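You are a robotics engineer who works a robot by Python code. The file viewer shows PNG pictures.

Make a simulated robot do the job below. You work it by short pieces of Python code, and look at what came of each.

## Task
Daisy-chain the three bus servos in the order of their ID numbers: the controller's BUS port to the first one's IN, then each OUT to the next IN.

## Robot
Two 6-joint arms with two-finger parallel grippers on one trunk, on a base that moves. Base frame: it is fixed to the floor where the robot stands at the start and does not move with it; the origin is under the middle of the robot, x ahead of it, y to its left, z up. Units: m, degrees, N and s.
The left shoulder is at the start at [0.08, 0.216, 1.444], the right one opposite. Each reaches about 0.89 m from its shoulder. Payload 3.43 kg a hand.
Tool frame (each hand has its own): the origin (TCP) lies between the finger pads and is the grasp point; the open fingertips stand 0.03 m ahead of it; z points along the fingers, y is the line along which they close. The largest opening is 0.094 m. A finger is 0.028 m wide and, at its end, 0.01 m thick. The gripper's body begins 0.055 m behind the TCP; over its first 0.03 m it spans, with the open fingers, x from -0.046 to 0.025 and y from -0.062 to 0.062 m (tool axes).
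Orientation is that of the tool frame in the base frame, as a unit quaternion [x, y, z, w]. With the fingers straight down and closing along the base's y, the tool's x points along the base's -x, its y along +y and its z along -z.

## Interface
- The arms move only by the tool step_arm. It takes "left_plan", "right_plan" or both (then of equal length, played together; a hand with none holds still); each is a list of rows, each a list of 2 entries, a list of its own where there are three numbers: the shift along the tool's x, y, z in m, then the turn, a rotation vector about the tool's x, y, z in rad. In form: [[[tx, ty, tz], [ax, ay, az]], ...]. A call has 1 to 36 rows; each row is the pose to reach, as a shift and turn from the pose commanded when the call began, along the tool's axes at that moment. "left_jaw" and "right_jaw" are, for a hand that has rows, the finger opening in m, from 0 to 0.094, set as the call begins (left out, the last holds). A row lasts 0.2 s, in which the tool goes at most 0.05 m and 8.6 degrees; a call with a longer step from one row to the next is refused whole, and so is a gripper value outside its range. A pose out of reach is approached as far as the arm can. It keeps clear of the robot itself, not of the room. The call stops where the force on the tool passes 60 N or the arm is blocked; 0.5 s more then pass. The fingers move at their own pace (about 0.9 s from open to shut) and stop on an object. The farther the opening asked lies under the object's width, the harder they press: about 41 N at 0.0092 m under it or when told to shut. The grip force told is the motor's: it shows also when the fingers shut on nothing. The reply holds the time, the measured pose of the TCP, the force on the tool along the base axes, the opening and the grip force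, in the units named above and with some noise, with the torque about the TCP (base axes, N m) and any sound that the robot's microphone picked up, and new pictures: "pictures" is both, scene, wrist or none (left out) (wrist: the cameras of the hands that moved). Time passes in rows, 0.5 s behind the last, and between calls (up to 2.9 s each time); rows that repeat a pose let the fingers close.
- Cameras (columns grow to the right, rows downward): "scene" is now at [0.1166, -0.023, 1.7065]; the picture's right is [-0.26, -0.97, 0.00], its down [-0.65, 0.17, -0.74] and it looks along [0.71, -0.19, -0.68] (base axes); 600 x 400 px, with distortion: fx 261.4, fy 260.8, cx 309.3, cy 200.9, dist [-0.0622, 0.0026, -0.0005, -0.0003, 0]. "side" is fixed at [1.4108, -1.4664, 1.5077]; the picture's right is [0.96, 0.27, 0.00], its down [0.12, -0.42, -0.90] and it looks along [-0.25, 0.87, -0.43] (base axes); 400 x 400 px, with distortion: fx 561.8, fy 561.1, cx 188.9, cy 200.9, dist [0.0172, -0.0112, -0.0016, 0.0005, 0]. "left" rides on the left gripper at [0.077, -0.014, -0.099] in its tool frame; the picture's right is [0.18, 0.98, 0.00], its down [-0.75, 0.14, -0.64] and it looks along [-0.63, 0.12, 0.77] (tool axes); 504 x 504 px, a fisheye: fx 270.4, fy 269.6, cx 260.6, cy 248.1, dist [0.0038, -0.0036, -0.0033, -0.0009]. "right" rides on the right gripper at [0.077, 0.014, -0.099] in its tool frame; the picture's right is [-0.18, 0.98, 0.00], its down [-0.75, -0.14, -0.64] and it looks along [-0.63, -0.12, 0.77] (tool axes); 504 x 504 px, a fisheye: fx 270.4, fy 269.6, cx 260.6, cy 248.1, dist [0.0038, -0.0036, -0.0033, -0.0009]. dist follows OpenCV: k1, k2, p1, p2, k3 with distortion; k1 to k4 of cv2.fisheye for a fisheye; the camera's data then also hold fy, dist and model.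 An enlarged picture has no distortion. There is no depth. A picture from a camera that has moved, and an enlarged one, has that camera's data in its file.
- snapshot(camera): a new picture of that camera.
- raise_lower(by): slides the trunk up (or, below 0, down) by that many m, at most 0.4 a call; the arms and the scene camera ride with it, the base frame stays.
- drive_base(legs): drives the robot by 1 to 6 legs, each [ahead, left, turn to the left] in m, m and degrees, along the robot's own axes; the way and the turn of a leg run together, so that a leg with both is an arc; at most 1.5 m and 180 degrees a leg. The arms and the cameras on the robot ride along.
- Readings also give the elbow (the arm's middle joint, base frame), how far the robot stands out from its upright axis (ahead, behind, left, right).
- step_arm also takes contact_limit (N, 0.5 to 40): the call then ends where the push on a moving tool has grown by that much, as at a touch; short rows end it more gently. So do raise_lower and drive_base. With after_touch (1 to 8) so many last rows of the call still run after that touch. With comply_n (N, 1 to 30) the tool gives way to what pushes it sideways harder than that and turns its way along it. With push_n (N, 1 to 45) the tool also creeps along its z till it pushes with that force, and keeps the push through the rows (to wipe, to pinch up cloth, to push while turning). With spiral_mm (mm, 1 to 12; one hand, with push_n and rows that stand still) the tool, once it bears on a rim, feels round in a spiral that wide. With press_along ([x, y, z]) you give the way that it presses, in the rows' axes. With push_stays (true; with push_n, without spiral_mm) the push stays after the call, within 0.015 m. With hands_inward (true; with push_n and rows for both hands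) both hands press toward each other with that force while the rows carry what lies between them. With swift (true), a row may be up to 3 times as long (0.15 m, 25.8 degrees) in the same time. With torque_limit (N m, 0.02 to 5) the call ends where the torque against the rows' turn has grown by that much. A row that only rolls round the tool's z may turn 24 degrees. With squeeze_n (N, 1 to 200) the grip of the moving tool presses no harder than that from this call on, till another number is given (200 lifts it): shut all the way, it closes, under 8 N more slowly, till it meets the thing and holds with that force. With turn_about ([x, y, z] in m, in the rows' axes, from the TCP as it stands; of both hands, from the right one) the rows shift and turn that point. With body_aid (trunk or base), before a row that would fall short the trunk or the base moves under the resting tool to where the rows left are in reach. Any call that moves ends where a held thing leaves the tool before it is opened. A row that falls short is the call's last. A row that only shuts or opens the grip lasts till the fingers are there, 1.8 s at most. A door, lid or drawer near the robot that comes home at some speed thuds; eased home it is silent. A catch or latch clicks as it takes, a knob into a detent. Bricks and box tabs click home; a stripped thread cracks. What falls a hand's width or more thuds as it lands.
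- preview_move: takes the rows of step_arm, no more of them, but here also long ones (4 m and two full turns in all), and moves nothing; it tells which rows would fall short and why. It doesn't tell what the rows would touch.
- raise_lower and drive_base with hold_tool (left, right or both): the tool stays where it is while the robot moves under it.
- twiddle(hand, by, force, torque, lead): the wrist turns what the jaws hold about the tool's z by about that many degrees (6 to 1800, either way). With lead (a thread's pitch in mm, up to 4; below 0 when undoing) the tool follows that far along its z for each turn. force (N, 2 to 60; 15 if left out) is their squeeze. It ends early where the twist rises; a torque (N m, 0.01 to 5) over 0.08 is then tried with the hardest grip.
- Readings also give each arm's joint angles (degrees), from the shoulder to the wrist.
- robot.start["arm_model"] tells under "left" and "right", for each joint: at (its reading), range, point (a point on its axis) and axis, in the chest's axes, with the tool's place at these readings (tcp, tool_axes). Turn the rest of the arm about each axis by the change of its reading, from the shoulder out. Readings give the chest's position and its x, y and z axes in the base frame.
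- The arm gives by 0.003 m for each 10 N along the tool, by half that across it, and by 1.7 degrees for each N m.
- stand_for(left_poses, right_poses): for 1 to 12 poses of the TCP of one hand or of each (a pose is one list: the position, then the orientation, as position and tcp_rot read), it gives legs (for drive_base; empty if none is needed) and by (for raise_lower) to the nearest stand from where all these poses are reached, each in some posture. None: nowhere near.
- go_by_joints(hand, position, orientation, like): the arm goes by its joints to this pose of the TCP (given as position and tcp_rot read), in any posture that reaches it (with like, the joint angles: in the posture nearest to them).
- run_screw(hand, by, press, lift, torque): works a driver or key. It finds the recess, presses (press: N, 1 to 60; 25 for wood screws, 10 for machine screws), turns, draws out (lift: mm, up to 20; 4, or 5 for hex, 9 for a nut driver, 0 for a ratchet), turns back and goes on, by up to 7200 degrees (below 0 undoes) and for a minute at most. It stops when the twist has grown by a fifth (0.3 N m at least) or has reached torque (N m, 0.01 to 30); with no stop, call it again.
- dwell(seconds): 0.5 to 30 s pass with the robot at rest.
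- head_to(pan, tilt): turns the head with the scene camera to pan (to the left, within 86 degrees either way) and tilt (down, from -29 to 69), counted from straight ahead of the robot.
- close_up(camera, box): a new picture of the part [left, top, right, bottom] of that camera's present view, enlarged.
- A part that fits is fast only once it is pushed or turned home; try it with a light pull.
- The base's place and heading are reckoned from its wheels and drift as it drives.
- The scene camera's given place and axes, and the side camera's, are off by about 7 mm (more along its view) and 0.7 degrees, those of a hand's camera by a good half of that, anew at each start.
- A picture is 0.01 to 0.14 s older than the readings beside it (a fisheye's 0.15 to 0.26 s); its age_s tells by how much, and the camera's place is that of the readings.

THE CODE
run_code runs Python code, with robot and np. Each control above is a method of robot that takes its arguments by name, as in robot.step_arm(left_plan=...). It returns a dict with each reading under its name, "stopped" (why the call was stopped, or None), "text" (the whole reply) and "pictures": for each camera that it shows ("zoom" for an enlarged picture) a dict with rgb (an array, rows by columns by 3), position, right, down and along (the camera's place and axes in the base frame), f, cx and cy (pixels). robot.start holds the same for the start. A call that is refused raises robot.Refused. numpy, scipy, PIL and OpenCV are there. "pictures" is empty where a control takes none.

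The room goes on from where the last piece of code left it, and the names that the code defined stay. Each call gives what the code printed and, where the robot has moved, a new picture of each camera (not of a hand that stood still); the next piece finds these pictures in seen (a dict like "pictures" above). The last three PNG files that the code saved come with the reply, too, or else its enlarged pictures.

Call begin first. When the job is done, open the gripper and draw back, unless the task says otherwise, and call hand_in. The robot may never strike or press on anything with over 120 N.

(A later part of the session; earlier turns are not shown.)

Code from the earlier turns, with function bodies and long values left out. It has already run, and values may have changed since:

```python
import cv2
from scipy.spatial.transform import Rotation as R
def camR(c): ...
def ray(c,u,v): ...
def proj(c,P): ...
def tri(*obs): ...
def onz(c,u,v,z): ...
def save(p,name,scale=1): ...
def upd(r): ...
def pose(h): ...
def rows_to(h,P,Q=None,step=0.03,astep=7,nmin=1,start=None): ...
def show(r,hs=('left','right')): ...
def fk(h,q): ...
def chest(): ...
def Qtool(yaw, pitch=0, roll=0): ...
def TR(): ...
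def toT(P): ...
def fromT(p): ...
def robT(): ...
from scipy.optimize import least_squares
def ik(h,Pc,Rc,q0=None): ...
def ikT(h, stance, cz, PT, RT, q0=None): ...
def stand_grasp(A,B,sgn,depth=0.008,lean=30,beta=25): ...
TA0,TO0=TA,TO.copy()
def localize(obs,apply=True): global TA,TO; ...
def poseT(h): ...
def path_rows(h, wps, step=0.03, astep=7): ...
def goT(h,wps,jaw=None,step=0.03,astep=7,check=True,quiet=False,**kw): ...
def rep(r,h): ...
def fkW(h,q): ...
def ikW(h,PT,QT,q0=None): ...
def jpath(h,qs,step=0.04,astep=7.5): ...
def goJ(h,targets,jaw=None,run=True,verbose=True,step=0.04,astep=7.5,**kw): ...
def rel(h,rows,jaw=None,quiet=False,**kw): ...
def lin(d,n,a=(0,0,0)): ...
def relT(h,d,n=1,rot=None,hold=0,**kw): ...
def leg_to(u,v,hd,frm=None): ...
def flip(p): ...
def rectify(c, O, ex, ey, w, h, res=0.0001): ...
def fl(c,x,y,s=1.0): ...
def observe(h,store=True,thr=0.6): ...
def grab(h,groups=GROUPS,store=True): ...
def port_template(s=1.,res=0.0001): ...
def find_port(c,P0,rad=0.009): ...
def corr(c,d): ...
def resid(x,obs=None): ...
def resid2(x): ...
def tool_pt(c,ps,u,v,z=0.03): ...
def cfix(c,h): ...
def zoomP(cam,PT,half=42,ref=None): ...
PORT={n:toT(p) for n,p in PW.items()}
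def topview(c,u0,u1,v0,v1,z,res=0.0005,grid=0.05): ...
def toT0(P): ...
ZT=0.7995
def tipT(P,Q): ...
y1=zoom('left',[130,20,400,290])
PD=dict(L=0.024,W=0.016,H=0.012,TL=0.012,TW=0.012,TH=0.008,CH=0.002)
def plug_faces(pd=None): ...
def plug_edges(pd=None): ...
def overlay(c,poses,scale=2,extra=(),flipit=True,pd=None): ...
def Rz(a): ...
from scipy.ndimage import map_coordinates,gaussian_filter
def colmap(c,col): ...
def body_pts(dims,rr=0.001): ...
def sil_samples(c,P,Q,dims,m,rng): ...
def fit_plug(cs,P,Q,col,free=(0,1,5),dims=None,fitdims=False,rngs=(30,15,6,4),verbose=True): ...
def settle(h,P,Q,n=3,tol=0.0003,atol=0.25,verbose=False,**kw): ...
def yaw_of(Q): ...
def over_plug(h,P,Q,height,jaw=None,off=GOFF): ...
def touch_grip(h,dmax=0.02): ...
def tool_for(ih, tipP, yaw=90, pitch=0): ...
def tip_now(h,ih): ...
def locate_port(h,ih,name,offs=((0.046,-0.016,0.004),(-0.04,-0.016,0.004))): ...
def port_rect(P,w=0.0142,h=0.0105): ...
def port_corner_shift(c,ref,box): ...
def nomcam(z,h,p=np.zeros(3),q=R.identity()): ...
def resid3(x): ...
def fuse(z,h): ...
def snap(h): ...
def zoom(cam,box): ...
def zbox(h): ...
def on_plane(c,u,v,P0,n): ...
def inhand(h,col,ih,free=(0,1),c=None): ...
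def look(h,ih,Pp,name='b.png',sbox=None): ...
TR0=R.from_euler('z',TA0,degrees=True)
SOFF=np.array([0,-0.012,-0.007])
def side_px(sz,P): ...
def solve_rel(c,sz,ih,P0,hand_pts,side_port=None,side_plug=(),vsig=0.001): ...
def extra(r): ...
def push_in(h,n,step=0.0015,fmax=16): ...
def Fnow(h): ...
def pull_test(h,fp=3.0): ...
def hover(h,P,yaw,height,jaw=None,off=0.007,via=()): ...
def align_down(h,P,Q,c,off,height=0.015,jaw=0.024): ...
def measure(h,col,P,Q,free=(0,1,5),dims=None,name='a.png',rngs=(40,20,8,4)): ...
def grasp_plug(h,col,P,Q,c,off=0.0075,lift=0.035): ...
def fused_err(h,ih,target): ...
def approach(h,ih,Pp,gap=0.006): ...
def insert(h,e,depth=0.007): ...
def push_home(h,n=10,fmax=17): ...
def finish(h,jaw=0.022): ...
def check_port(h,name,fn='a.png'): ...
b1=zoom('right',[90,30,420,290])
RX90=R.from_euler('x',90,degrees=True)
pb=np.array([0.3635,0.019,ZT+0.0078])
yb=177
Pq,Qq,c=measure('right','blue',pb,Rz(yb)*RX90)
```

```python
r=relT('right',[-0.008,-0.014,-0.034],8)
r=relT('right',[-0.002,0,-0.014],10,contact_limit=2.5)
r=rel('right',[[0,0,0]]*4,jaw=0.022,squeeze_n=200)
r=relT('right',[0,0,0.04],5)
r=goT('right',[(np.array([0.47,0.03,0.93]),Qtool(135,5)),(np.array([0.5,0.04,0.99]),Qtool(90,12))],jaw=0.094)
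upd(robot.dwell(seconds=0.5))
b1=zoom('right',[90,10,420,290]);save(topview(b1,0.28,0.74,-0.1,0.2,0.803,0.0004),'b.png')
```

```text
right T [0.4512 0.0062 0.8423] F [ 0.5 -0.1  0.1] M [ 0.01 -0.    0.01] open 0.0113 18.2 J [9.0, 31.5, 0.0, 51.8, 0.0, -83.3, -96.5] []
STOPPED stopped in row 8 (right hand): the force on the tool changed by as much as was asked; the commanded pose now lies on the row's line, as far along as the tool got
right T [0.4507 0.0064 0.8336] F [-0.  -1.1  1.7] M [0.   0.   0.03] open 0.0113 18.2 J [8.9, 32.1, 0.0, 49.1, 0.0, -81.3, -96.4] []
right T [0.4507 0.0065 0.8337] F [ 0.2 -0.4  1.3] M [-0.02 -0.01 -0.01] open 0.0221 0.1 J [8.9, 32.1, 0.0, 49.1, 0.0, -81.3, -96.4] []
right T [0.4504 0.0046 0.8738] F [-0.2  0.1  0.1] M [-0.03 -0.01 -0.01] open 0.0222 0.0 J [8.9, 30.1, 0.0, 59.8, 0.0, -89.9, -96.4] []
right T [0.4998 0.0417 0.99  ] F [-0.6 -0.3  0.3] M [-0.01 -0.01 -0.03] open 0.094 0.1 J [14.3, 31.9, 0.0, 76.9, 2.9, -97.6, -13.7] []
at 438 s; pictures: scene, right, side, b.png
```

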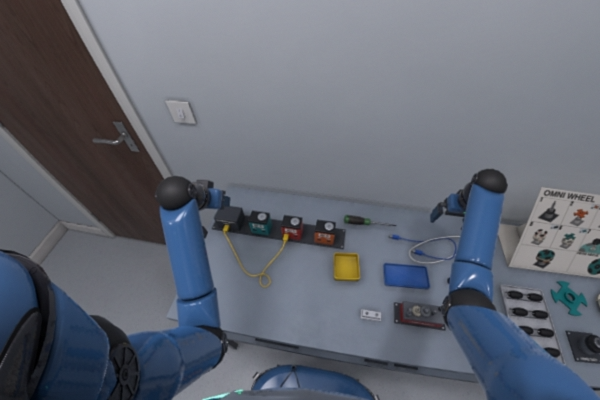

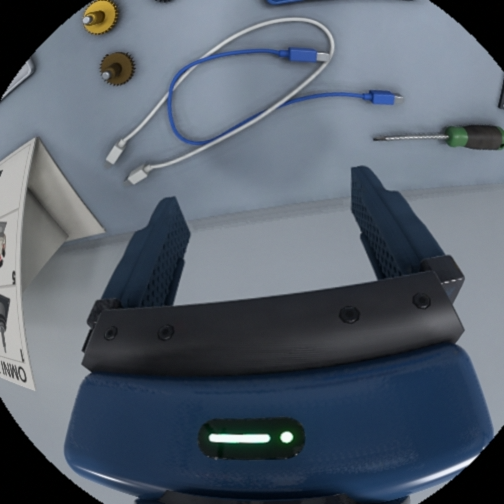

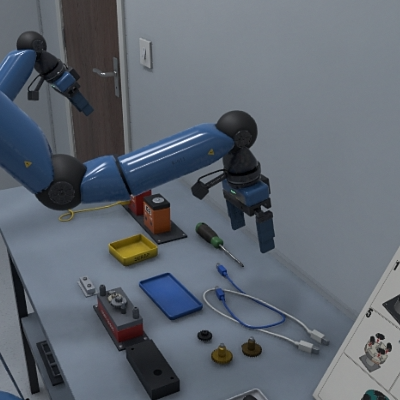

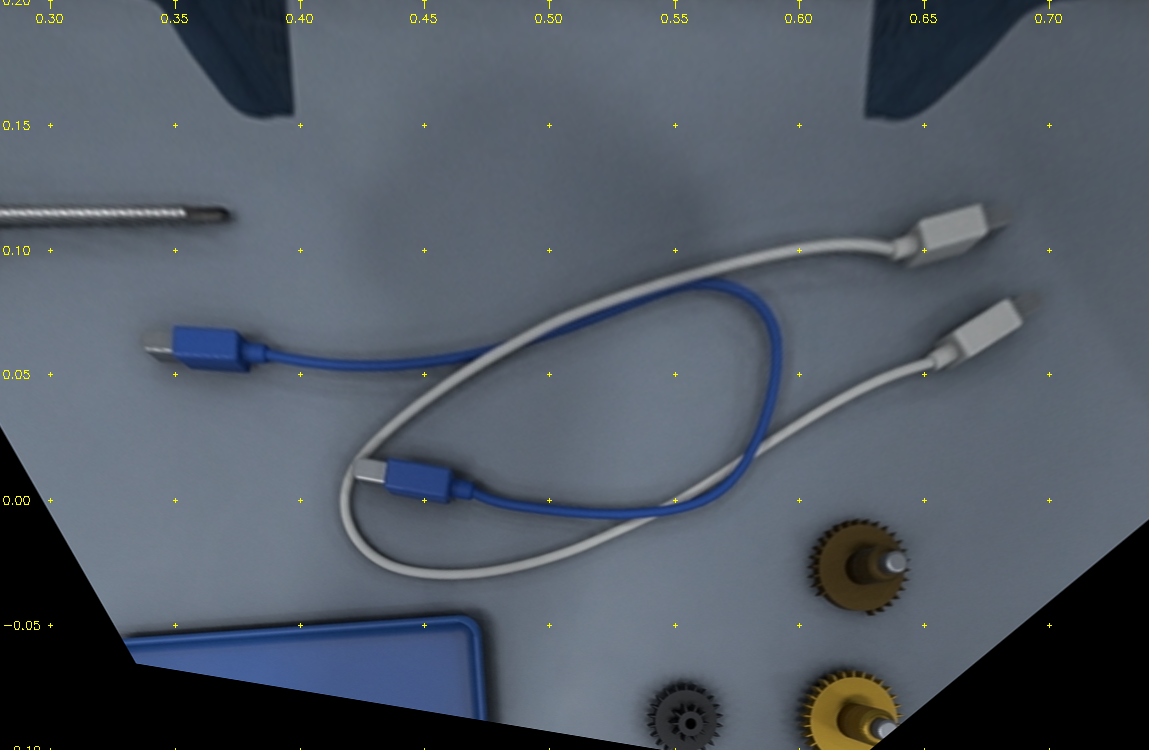

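```python
gy=162;G=np.array([0.441,-0.0268,0])
r=goT('right',[(np.array([0.45,-0.01,0.93]),Qtool(135,5)),tipT(G+[0,0,ZT+0.03],Qtool(gy))]*1,jaw=0.015,step=0.02)
upd(robot.dwell(seconds=0.5));c=zoom('right',[190,110,330,250]);p,q=c['tool']
def finger_foot(p,q,jaw,z):
    E=[]
    for sg in(1,-1):
        cs=[p+q.apply([a*0.0137,sg*(jaw/2+b),0.03]) for a,b in[(1,0),(-1,0),(-1,0.01),(1,0.01)]]
        cs=[np.array([x[0],x[1],z]) for x in cs];E+=[(cs[i],cs[(i+1)%4]) for i in range(4)]
    return E
save(overlay(c,[],extra=finger_foot(p,q,0.015,ZT+0.002),scale=1.8),'a.png')
```

```text
right T [ 0.4398 -0.0248  0.859 ] F [0.4 0.1 0.2] M [-0.01  0.02 -0.03] open 0.015 0.1 J [8.2, 23.8, 0.0, 67.5, -0.1, -91.1, -79.9] []
at 441 s; pictures: scene, right, side, a.png
```

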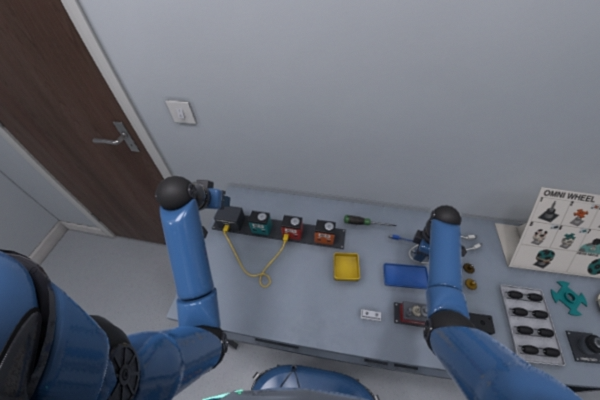

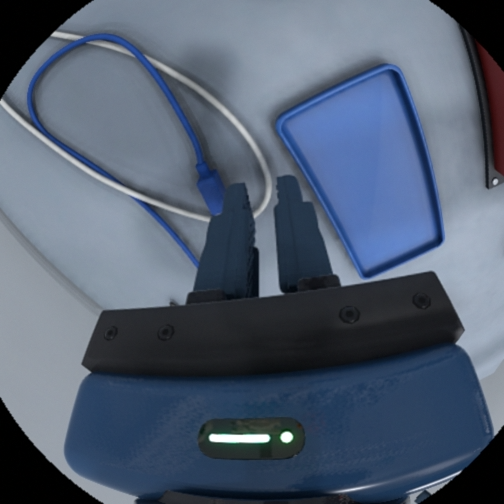

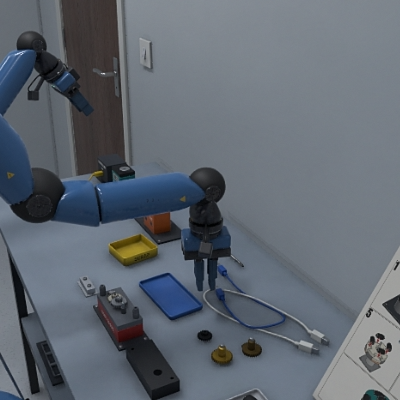

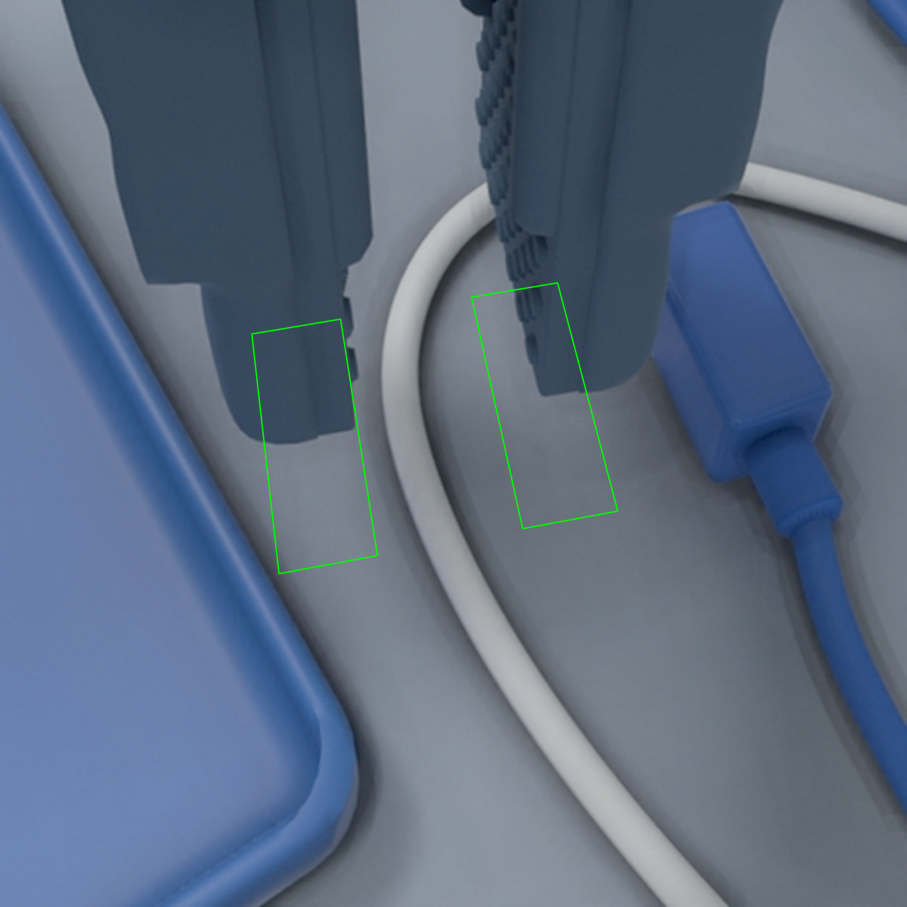

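```python
r=relT('right',[0,0.0015,-0.016],4,quiet=True)
r=relT('right',[0,0,-0.018],15,contact_limit=2.5)
p,q=poseT('right')
if p[2]<0.833:
    r=rel('right',[[0,0,0]]*6,jaw=0.0,squeeze_n=15)
    r=relT('right',[0,-0.003,0.04],6)
    r=relT('right',[0.015,-0.045,0.02],8)
save(zoom('side',[180,230,340,390]),'a.png',2)
```

```text
STOPPED stopped in row 14 (right hand): the force on the tool changed by as much as was asked; the commanded pose now lies on the row's line, as far along as the tool got
right T [ 0.4401 -0.0246  0.8298] F [ 0.5 -0.4  0. ] M [-0.04 -0.01 -0.01] open 0.015 0.0 J [8.3, 24.9, 0.0, 60.4, 0.0, -85.2, -79.7] []
right T [ 0.4399 -0.0247  0.8298] F [ 0.4 -0.6  0.6] M [-0.04 -0.03 -0.01] open 0.0036 13.9 J [8.2, 24.9, 0.0, 60.4, 0.0, -85.2, -79.7] []
right T [ 0.4408 -0.0277  0.8683] F [0.4 0.9 0.9] M [-0.02 -0.04  0.  ] open 0.0036 14.4 J [8.4, 23.2, 0.0, 70.1, 0.0, -93.1, -79.9] []
right T [ 0.4564 -0.073   0.8896] F [-0.5 -0.5  0.4] M [0.01 0.01 0.01] open 0.0036 14.1 J [11.1, 16.0, 0.0, 84.6, 0.0, -100.3, -82.5] []
at 452 s; pictures: scene, right, side, a.png
```

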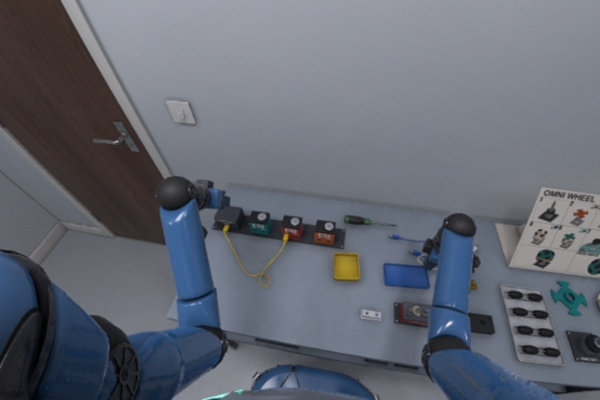

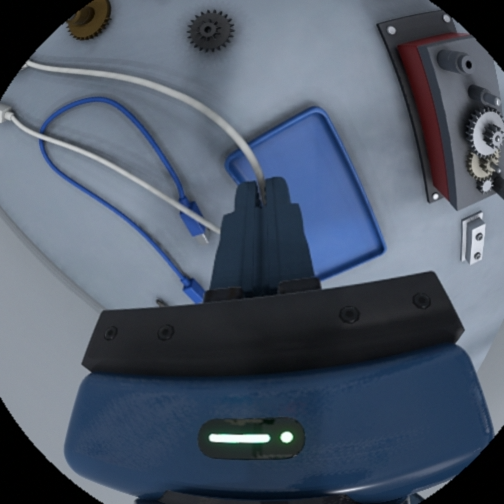

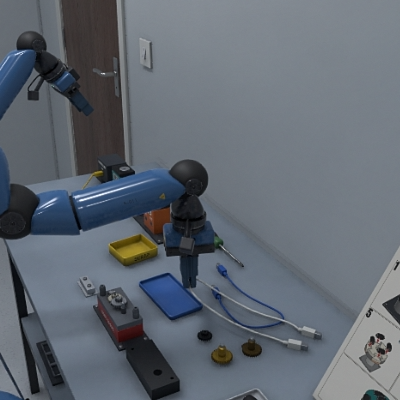

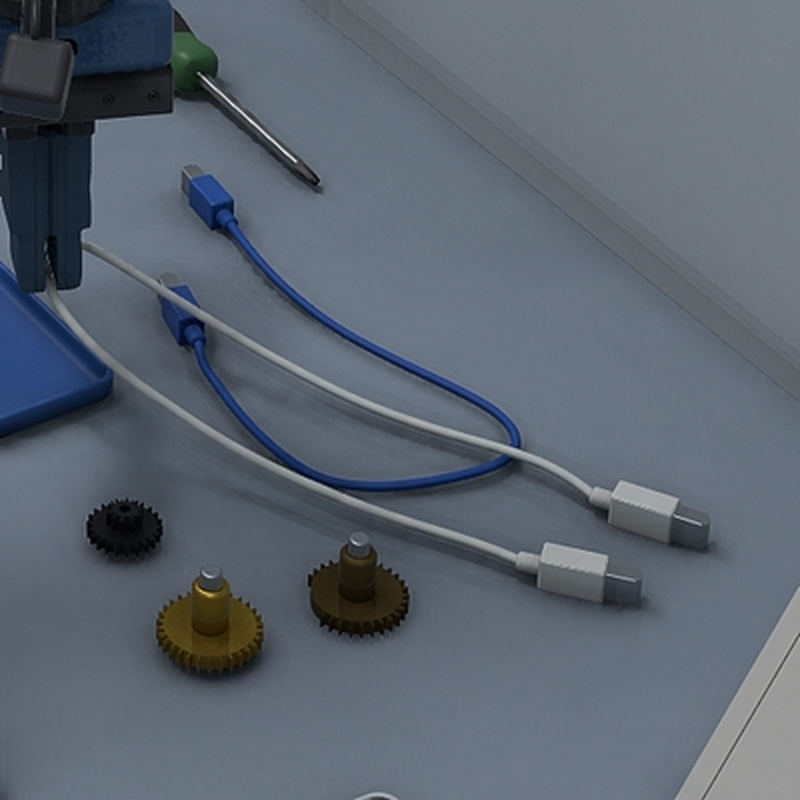

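```python
r=goT('right',[tipT([0.49,-0.03,0.95],Qtool(140,15)),tipT([0.55,0.02,1.03],Qtool(115,28)),tipT([0.59,0.05,1.08],Qtool(100,35))],step=0.01,astep=4)
save(snap('side'),'a.png',2)
r=upd(robot.raise_lower(by=0.09));print(r['stopped'],r['chest position'])
r=goT('right',[tipT([0.58,0.05,1.26],Qtool(100,45))],step=0.01,astep=4)
```

```text
right T [0.5926 0.0347 1.103 ] F [ 0.4 -0.1 -0.9] M [-0.01  0.01  0.01] open 0.0036 13.7 J [29.1, 31.3, 0.0, 93.5, 21.2, -96.0, -31.5] []
None [0.529, -0.6926, 1.5004]
right T [0.5833 0.0281 1.2834] F [ 0.7 -1.  -0.1] M [-0.03 -0.01  0.  ] open 0.0036 14.0 J [30.6, 33.2, 0.0, 104.5, 27.9, -99.4, -26.1] []
at 462 s; pictures: scene, right, left, side, a.png
```

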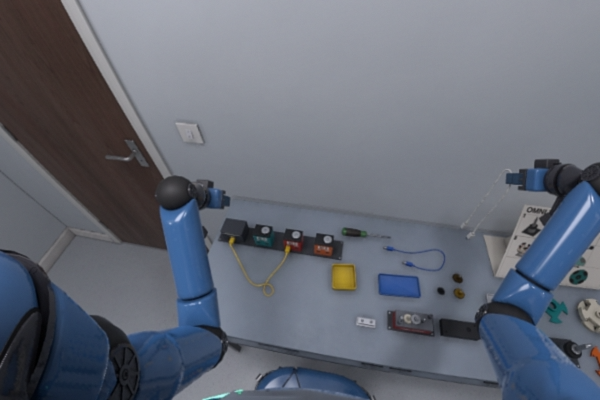

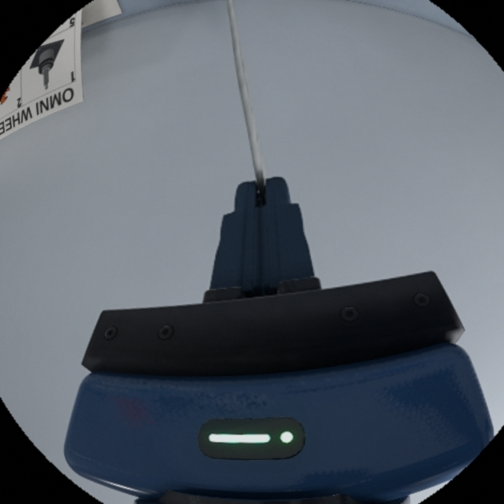

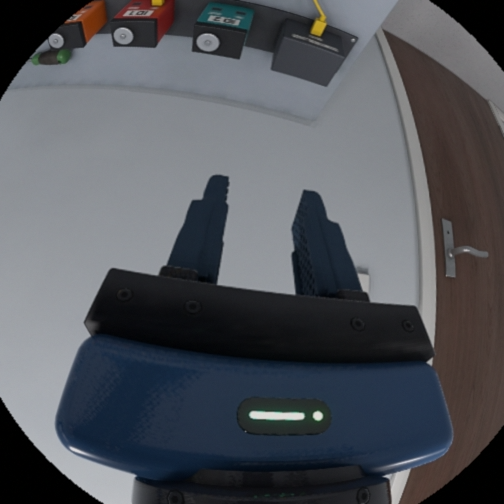

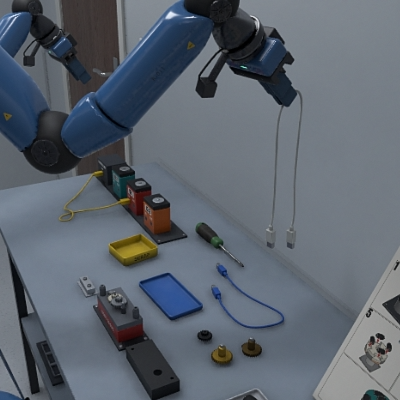

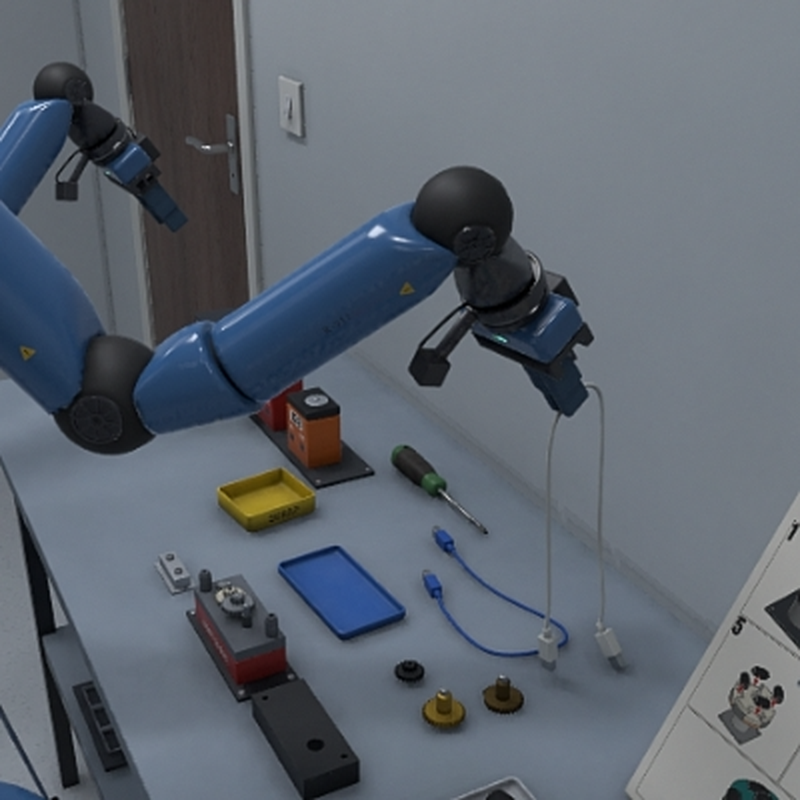

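```python
r=goJ('left',[[35,5,0,130,0,-95,0]],verbose=False)
r=goT('right',[tipT([0.35,0.0,1.25],Qtool(105,48))],step=0.011,astep=4)
r=goT('right',[tipT([0.065,-0.09,1.23],Qtool(112,48))],step=0.011,astep=4)
upd(robot.dwell(seconds=3))
d=np.array([-0.2,-0.98,0]);L0=np.array([0.065,-0.09,0.8])
r=goT('right',[tipT(L0+[0,0,0.31],Qtool(110,38))],step=0.008,astep=4)
upd(robot.dwell(seconds=1));save(zoom('side',[20,90,200,270]),'a.png',2)
```

```text
left T [-0.3204 -0.1516  1.1843] F [ 0.4 -0.1 -0.6] M [-0.03  0.    0.01] open 0.0397 0.1 J [35.2, 5.2, 0.0, 129.9, 0.4, -95.2, -0.4] []
right T [ 0.3565 -0.0194  1.2681] F [-0.1  0.1 -0.7] M [ 0.03 -0.04  0.02] open 0.0036 14.1 J [4.2, 17.1, 0.0, 128.1, 14.0, -98.7, -10.7] []
right T [ 0.0728 -0.1106  1.2485] F [ 0.3 -0.3 -0.1] M [ 0.01 -0.01  0.01] open 0.0036 13.9 J [-41.8, 15.1, 0.0, 126.2, -14.7, -94.6, 12.2] []
right T [ 0.0733 -0.1076  1.1352] F [-1.1  0.6 -0.6] M [-0.04 -0.01  0.04] open 0.0036 14.1 J [-40.9, 10.5, 0.0, 113.1, -12.9, -87.3, 17.3] []
at 483 s; pictures: scene, right, left, side, a.png
```

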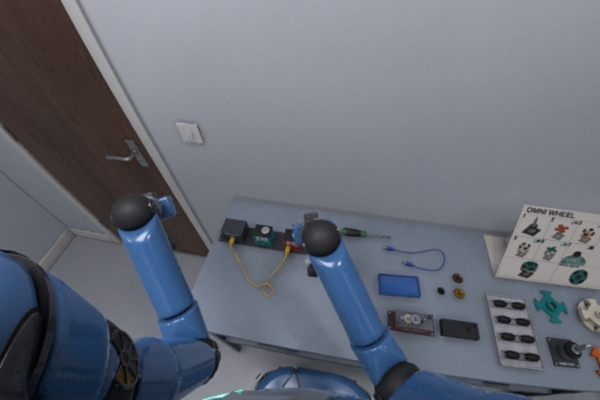

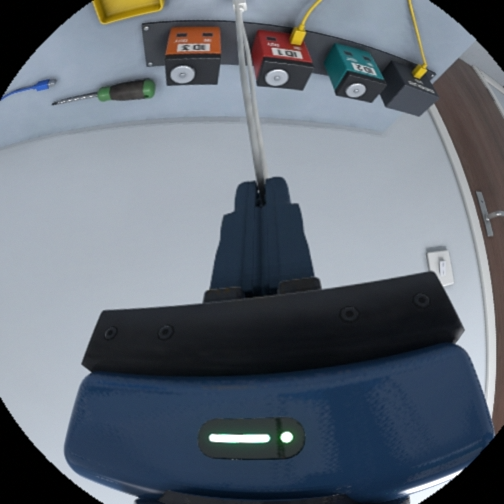

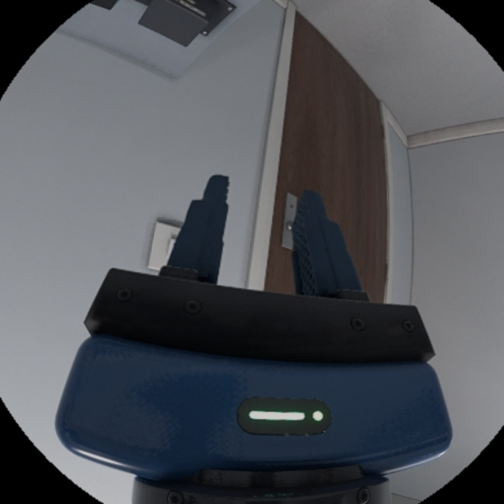

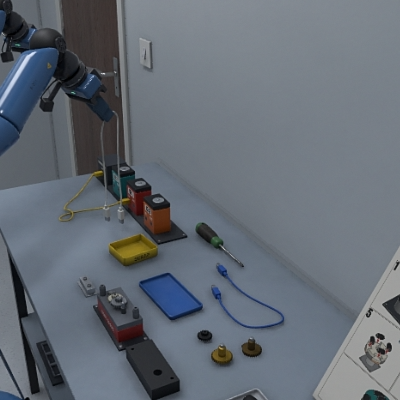

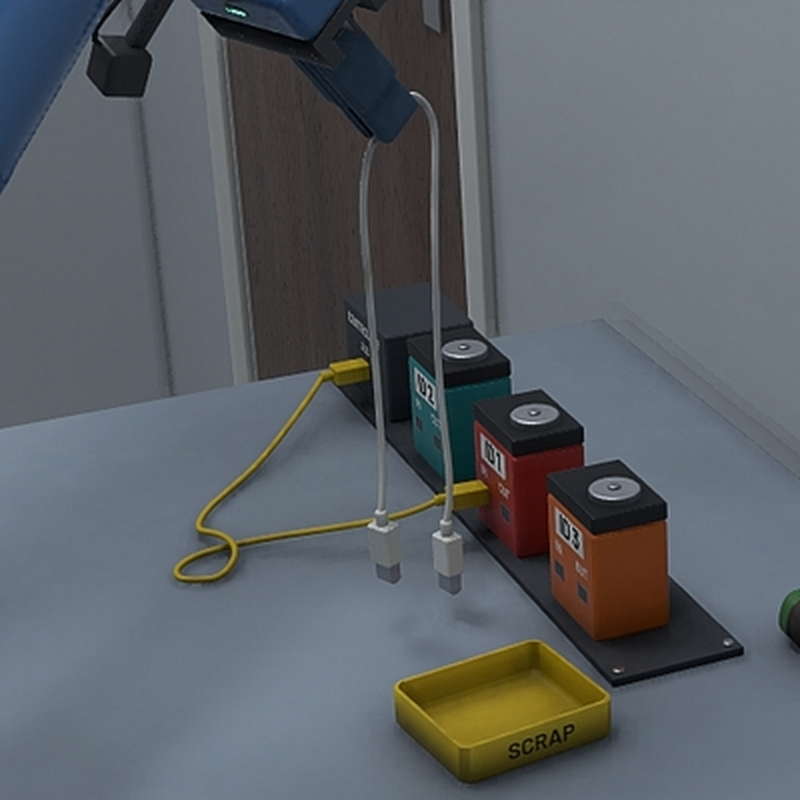

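```python
wp=[tipT(L0+d*a+[0,0,b],Qtool(110,pp)) for a,b,pp in[(0.0,0.292,36),(0.02,0.28,35),(0.08,0.25,34),(0.155,0.195,32)]]
r=goT('right',wp,step=0.009,astep=4)
save(zoom('side',[0,100,180,280]),'a.png',2)
wp=[tipT(L0+d*a+[0,0,b],Qtool(110,pp)) for a,b,pp in[(0.21,0.13,26),(0.24,0.06,14),(0.245,0.012,3)]]
r=goT('right',wp,step=0.01,astep=4)
r=rel('right',[[0,0,0]]*3,jaw=0.03,squeeze_n=200)
r=relT('right',[0,0,0.05],5)
r=goT('right',(np.array([0.05,-0.12,0.94]),Qtool(100,0)),jaw=0.094)
upd(robot.dwell(seconds=0.5))
y1=zoom('right',[110,10,400,290]);save(topview(y1,-0.1,0.2,-0.3,0.0,0.805,0.0004),'b.png')
save(zoom('side',[0,180,150,330]),'c.png',2)
```

```text
NOT RUN: right hand would fall short: row 25 (row 25: the arm would meet the robot's body; short by 0.01 m and 0.0 degrees; no clear posture reaches the last pose from here; it does with the base 0.0 m ahead and 0.1 to the left; it does with the tool turned by [-14.0, 6.0, 0.0] degrees about the base axes; with body_aid the robot looks for a place from which the rows are in reach)
Traceback (most recent call last):
  File "code80", line 6, in <module>
    r=goT('right',wp,step=0.01,astep=4)
  File "code14", line 19, in goT
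    assert len(rows)<=36,len(rows)
           ^^^^^^^^^^^^^
AssertionError: 41
at 483 s; pictures: scene, side, a.png
```

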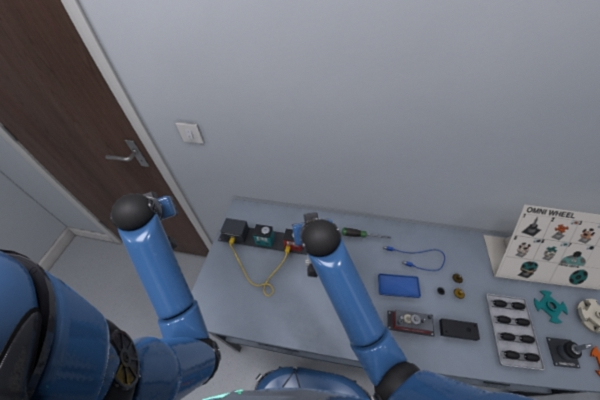

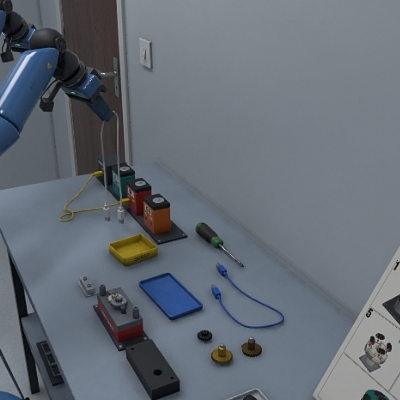

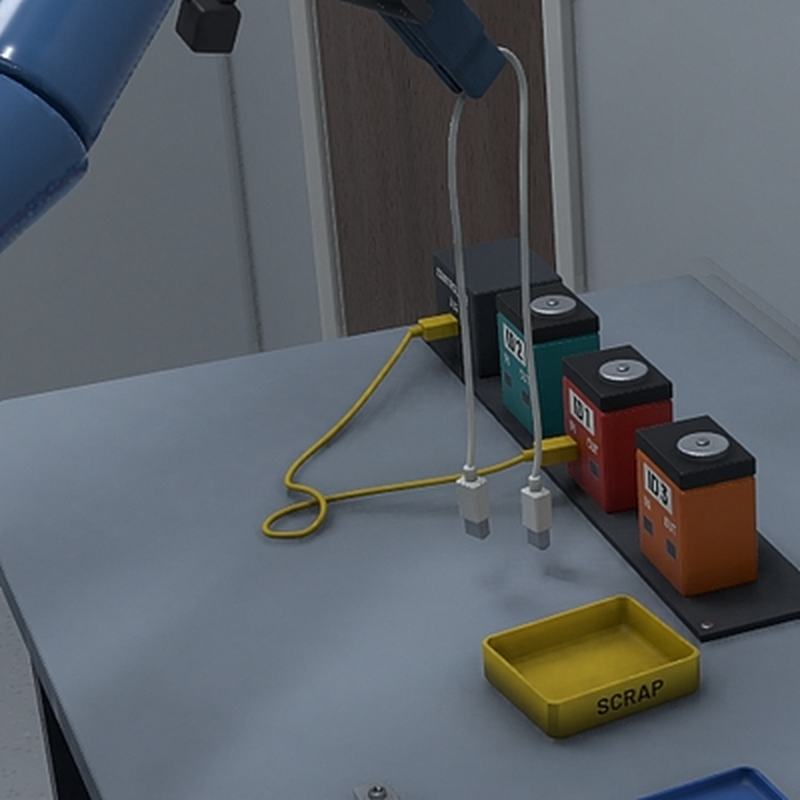

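```python
def preview(h,wps,step=0.015,astep=5):
    rows=path_rows(h,[(fromT(P),TR()*Q) for P,Q in wps],step,astep)
    return robot.preview_move(**{h+'_plan':rows})['text']
_goT=goT
def goT(*a,**k):
    r=_goT(*a,**k)
    if r is None: raise RuntimeError('not run')
    return r
for dd,pps,yw in[((-0.2,-0.98),(34,30,22,14,6,0,0),110),((-0.2,-0.98),(34,28,18,8,0,-5,-5),110),((0.1,-0.995),(34,30,22,14,6,0,0),120)]:
    d=np.array([*dd,0]);arc=[(0.0,0.292),(0.02,0.28),(0.08,0.25),(0.155,0.195),(0.21,0.13),(0.235,0.06),(0.24,0.012)]
    wp=[tipT(L0+d*a+[0,0,b],Qtool(yw,pp)) for (a,b),pp in zip(arc,pps)]
    print(preview('right',wp,0.02))
```

```text
right hand would fall short: row 15, 16, 17, 18, 19, 20, 21, 22, 23, 24 (row 15: the arm would meet the robot's body; short by 0.009 m and 1.0 degrees; no clear posture reaches the last pose from here; it does with the base 0.0 m ahead and 0.1 to the left; it does with the tool turned by [-5.0, 14.0, 0.0] degrees about the base axes; with body_aid the robot looks for a place from which the rows are in reach)
right hand would fall short: row 17, 18, 19, 20, 21, 22, 23, 24 (row 17: the arm would meet the robot's body; short by 0.006 m and 1.0 degrees; no clear posture reaches the last pose from here; it does with the base 0.0 m ahead and 0.1 to the left; it does with the tool turned by [-5.0, 14.0, -1.0] degrees about the base axes; with body_aid the robot looks for a place from which the rows are in reach)
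every row is in reach
at 483 s; pictures: scene, side
```

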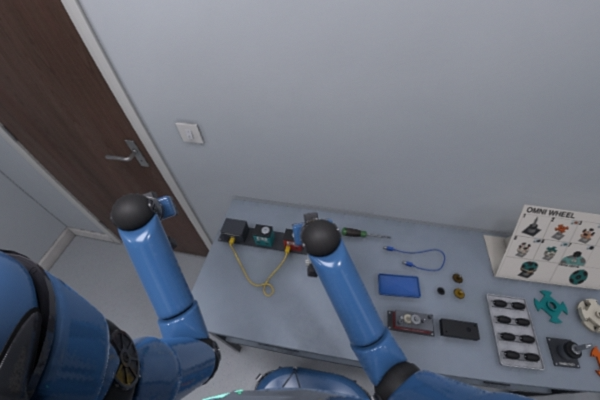

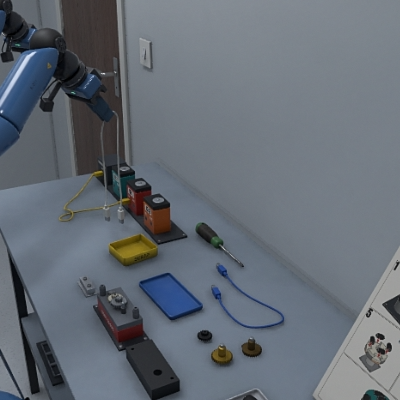

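```python
r=goT('right',wp[:4],step=0.009,astep=4)
save(zoom('side',[0,100,180,280]),'a.png',2)
r=goT('right',wp[4:],step=0.01,astep=4)
r=rel('right',[[0,0,0]]*3,jaw=0.03,squeeze_n=200)
r=relT('right',[0,0,0.05],5)
r=goT('right',(np.array([0.07,-0.12,0.94]),Qtool(100,0)),jaw=0.094)
upd(robot.dwell(seconds=0.5))
y1=zoom('right',[110,10,400,290]);save(topview(y1,-0.1,0.2,-0.3,0.0,0.805,0.0004),'b.png')
save(zoom('side',[0,180,150,330]),'c.png',2)
```

```text
right T [ 0.082  -0.2512  1.0234] F [-0.1 -0.6 -0.4] M [ 0.01 -0.04 -0.04] open 0.0036 13.7 J [-49.2, 0.3, 0.0, 111.6, -4.6, -98.9, 18.1] []
right T [ 0.089  -0.3286  0.8417] F [0.  0.1 0.4] M [0.04 0.01 0.01] open 0.0033 14.3 J [-55.6, -1.0, 0.0, 81.3, 0.0, -79.7, 25.8] []
right T [ 0.0889 -0.3286  0.8417] F [-0.3 -0.3  0.1] M [-0.01 -0.05  0.02] open 0.0304 0.0 J [-55.5, -1.0, 0.0, 81.3, 0.1, -79.7, 25.8] []
right T [ 0.0875 -0.3282  0.8917] F [ 1.1 -0.1  0. ] M [-0.02 -0.01 -0.01] open 0.0304 0.0 J [-55.6, -2.6, 0.0, 91.9, 0.0, -88.9, 25.9] []
right T [ 0.0687 -0.1187  0.9393] F [-0.1 -0.9 -0.3] M [ 0.    0.01 -0.03] open 0.0939 0.0 J [-36.7, 24.5, 0.0, 64.6, 0.1, -89.4, 26.6] []
at 498 s; pictures: scene, right, side, a.png, b.png, c.png
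```

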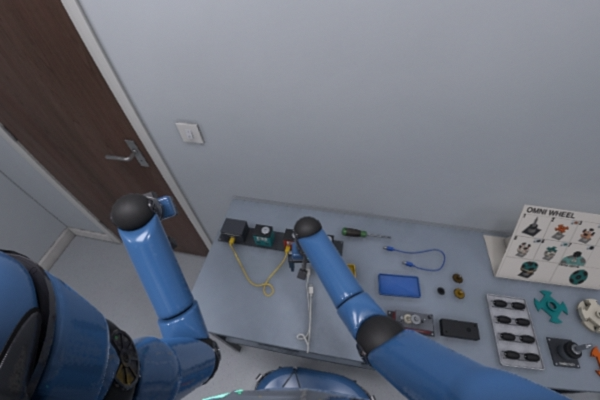

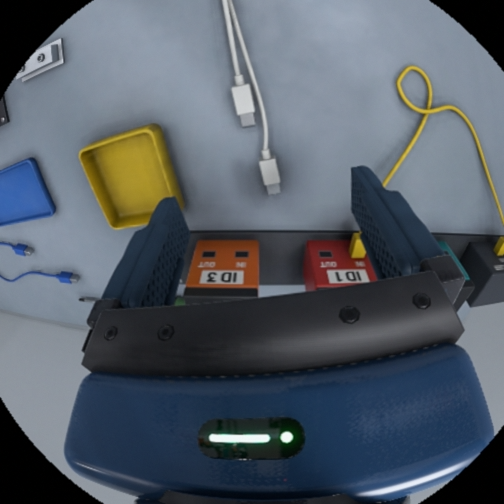

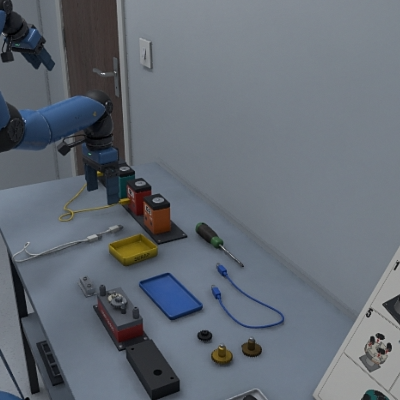

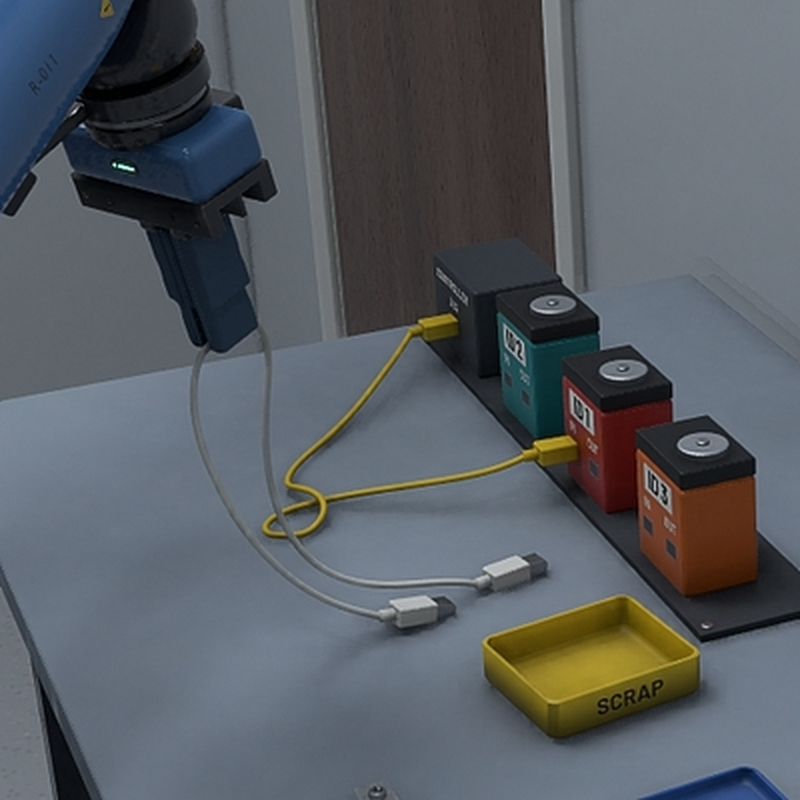

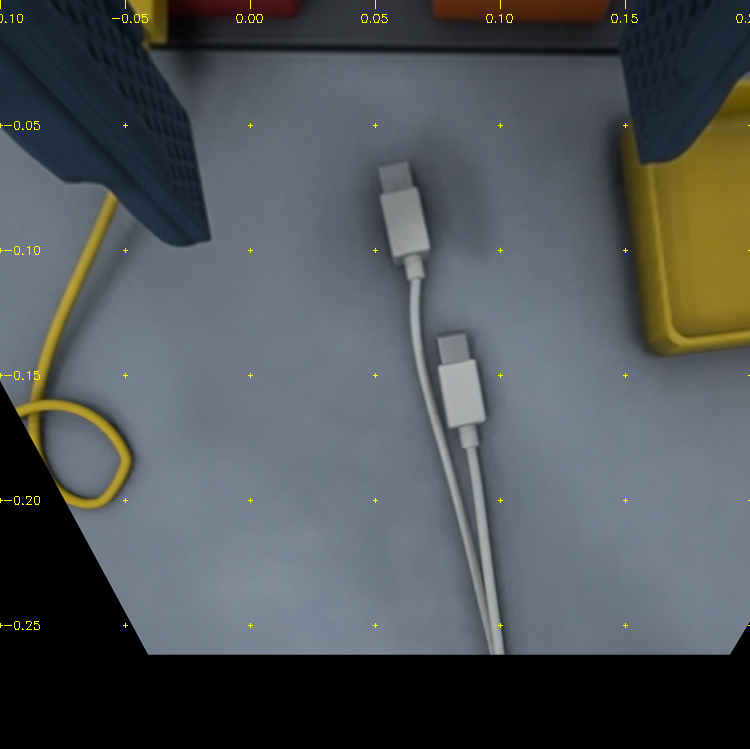

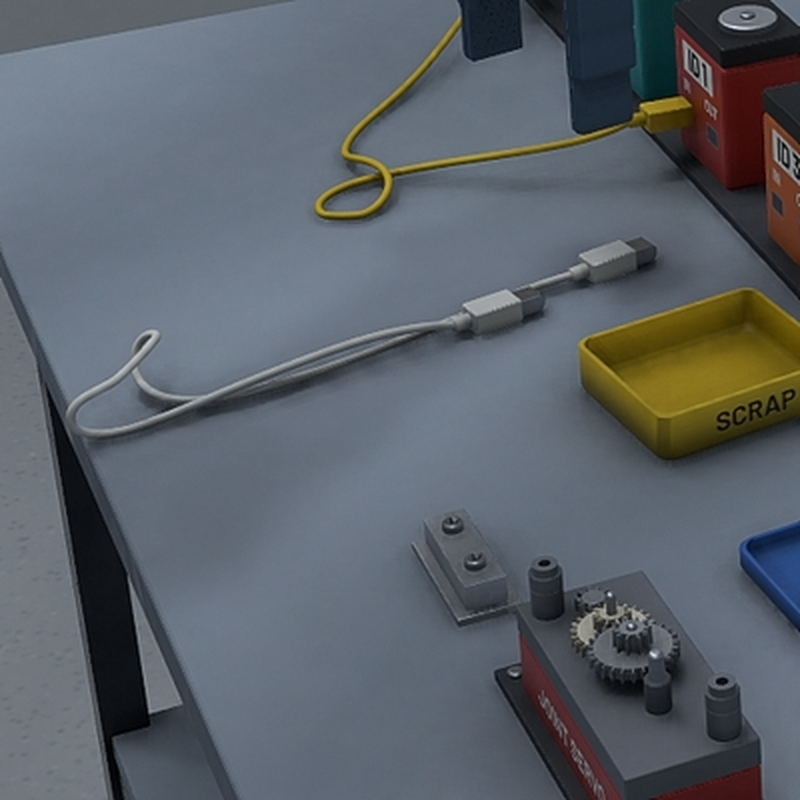

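```python
def colmap(c,col):
    f=c['rgb'].astype(np.float32)+4;r_,g_,b_=f[...,0],f[...,1],f[...,2];s_=r_+g_+b_
    if col=='yellow': m=((r_+g_)/2-b_)/s_*3
    elif col=='blue': m=(b_-(r_+g_)/2)/s_*3
    else: m=np.log(r_)+((r_+g_)/2-b_)/s_*6
    return gaussian_filter(m,1.0)
r=goJ('right',[[-20,10,0,115,0,-95,0],[88,5,0,135,0,-95,0]],verbose=False,jaw=0.03)
r=upd(robot.raise_lower(by=-0.09));print(r['stopped'],r['chest position'])
pa=np.array([0.062,-0.089,ZT+0.0068]);ya=100
r=goJ('left',[(np.array([0.0,-0.11,1.0]),Qtool(95,20))],verbose=False)
r=hover('left',pa,ya,0.035,jaw=0.034)
Pq,Qq,c=measure('left','white',pa,Rz(ya))
```

```text
right T [ 0.8143 -0.5092  1.2191] F [0.7 0.6 0.8] M [ 0.02 -0.02 -0.02] open 0.0303 0.1 J [89.3, 4.7, 0.0, 135.2, 0.9, -94.6, -0.8] []
None [0.5287, -0.6926, 1.4123]
left T [-0.0014 -0.1085  0.9976] F [ 0.6 -0.1 -1.1] M [0.   0.   0.03] open 0.0397 0.0 J [-11.2, 3.8, 0.0, 118.6, -5.7, -103.1, 14.2] []
left T [ 0.0655 -0.0968  0.8667] F [-0.2  0.2  0.6] M [-0.02 -0.02  0.01] open 0.0336 0.1 J [-16.8, 13.9, 0.0, 83.3, 0.1, -97.1, 26.7] []
plug [ 65.5 -97.6 806.3] ypr [101.6   0.    0. ] dims [22.15 11.16 56.8 ] n [62] med 0.034
in tool [ 1.   0.1 60.2] [0.2 0.  1.6]
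at 512 s; pictures: scene, right, left, side, a.png
```

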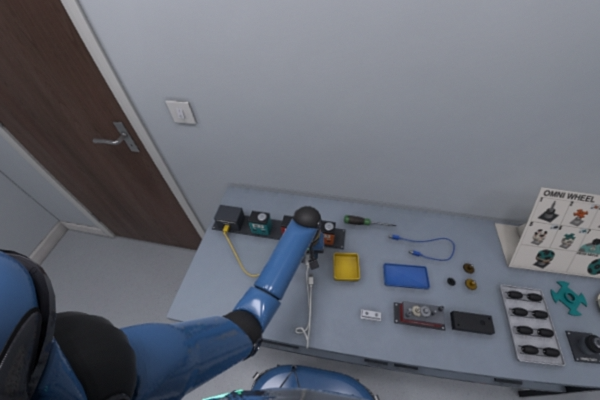

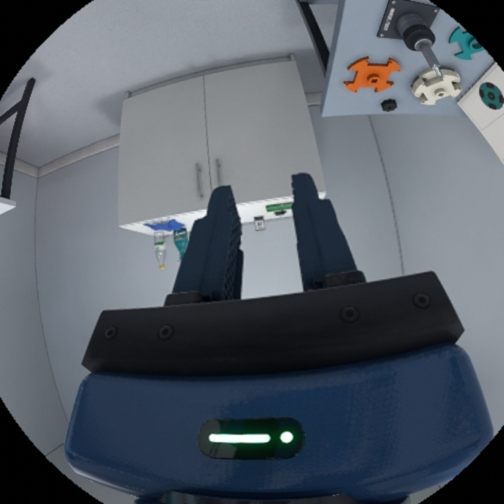

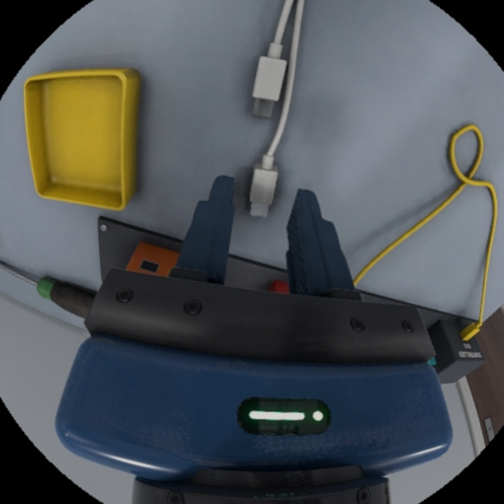

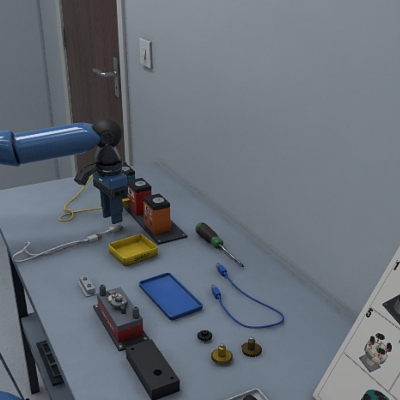

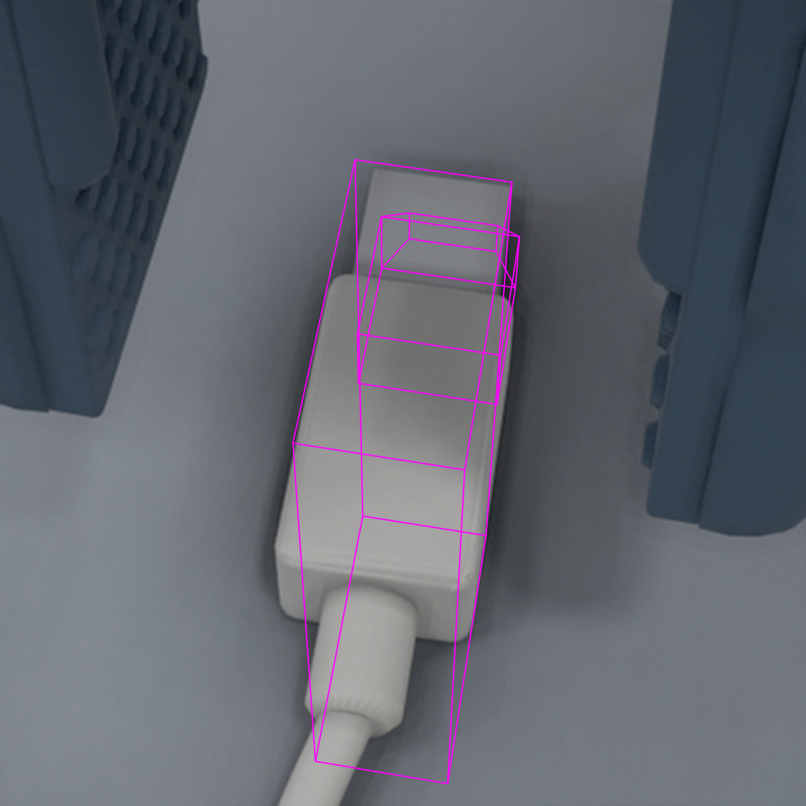

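```python
def fit_plug(cs,P,Q,col,free=(0,1,5),dims=None,fitdims=False,rngs=(30,15,6,4),verbose=True):
    dims=np.array(dims if dims is not None else [PD['L'],PD['W'],PD['H']]);ms=[colmap(c,col) for c in cs];free=list(free)
    for rng in rngs:
        Sm=[sil_samples(c,P,Q,dims,m,rng) for c,m in zip(cs,ms)]
        def ap(x):
            d=np.zeros(6);d[free]=x[:len(free)];return P+d[:3],R.from_rotvec(d[3:]*50)*Q,dims+(np.array([0,x[-1],0]) if fitdims else 0)
        def f(x):
            P2,Q2,d2=ap(x);X=P2+Q2.apply(body_pts(d2));o=[]
            for c,sm in zip(cs,Sm):
                uv=proj(c,fromT(X));o+=[((uv[i]*(1-t)+uv[j]*t)-p)@n*mm*1000 for i,j,t,p,n,mm in sm]
            return np.r_[o,x*30]
        so=least_squares(f,np.zeros(len(free)+(1 if fitdims else 0)),loss='soft_l1',f_scale=0.1,x_scale=0.001);P,Q,dims=ap(so.x)
    if verbose: print('plug',(P*1000).round(1),'ypr',Q.as_euler('ZYX',degrees=True).round(1),'dims',(dims*1000).round(2),'n',[len(a) for a in Sm],'med',np.median(abs(so.fun)).round(3))
    return P,Q,dims
Pq,Qq,c=measure('left','white',pa,Rz(ya))
m=colmap(c,'white');save(((m-m.min())/(m.max()-m.min())*255).astype(np.uint8)[::-1,::-1],'b.png')
```

```text
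plug [ 61.6 -84.4 806.3] ypr [102.4   0.    0. ] dims [24.2  14.81 12.1 ] n [55] med 0.053
in tool [-12.7   1.6  60.2] [0.2 0.  2.4]
at 512 s; pictures: scene, side, a.png, b.png
```

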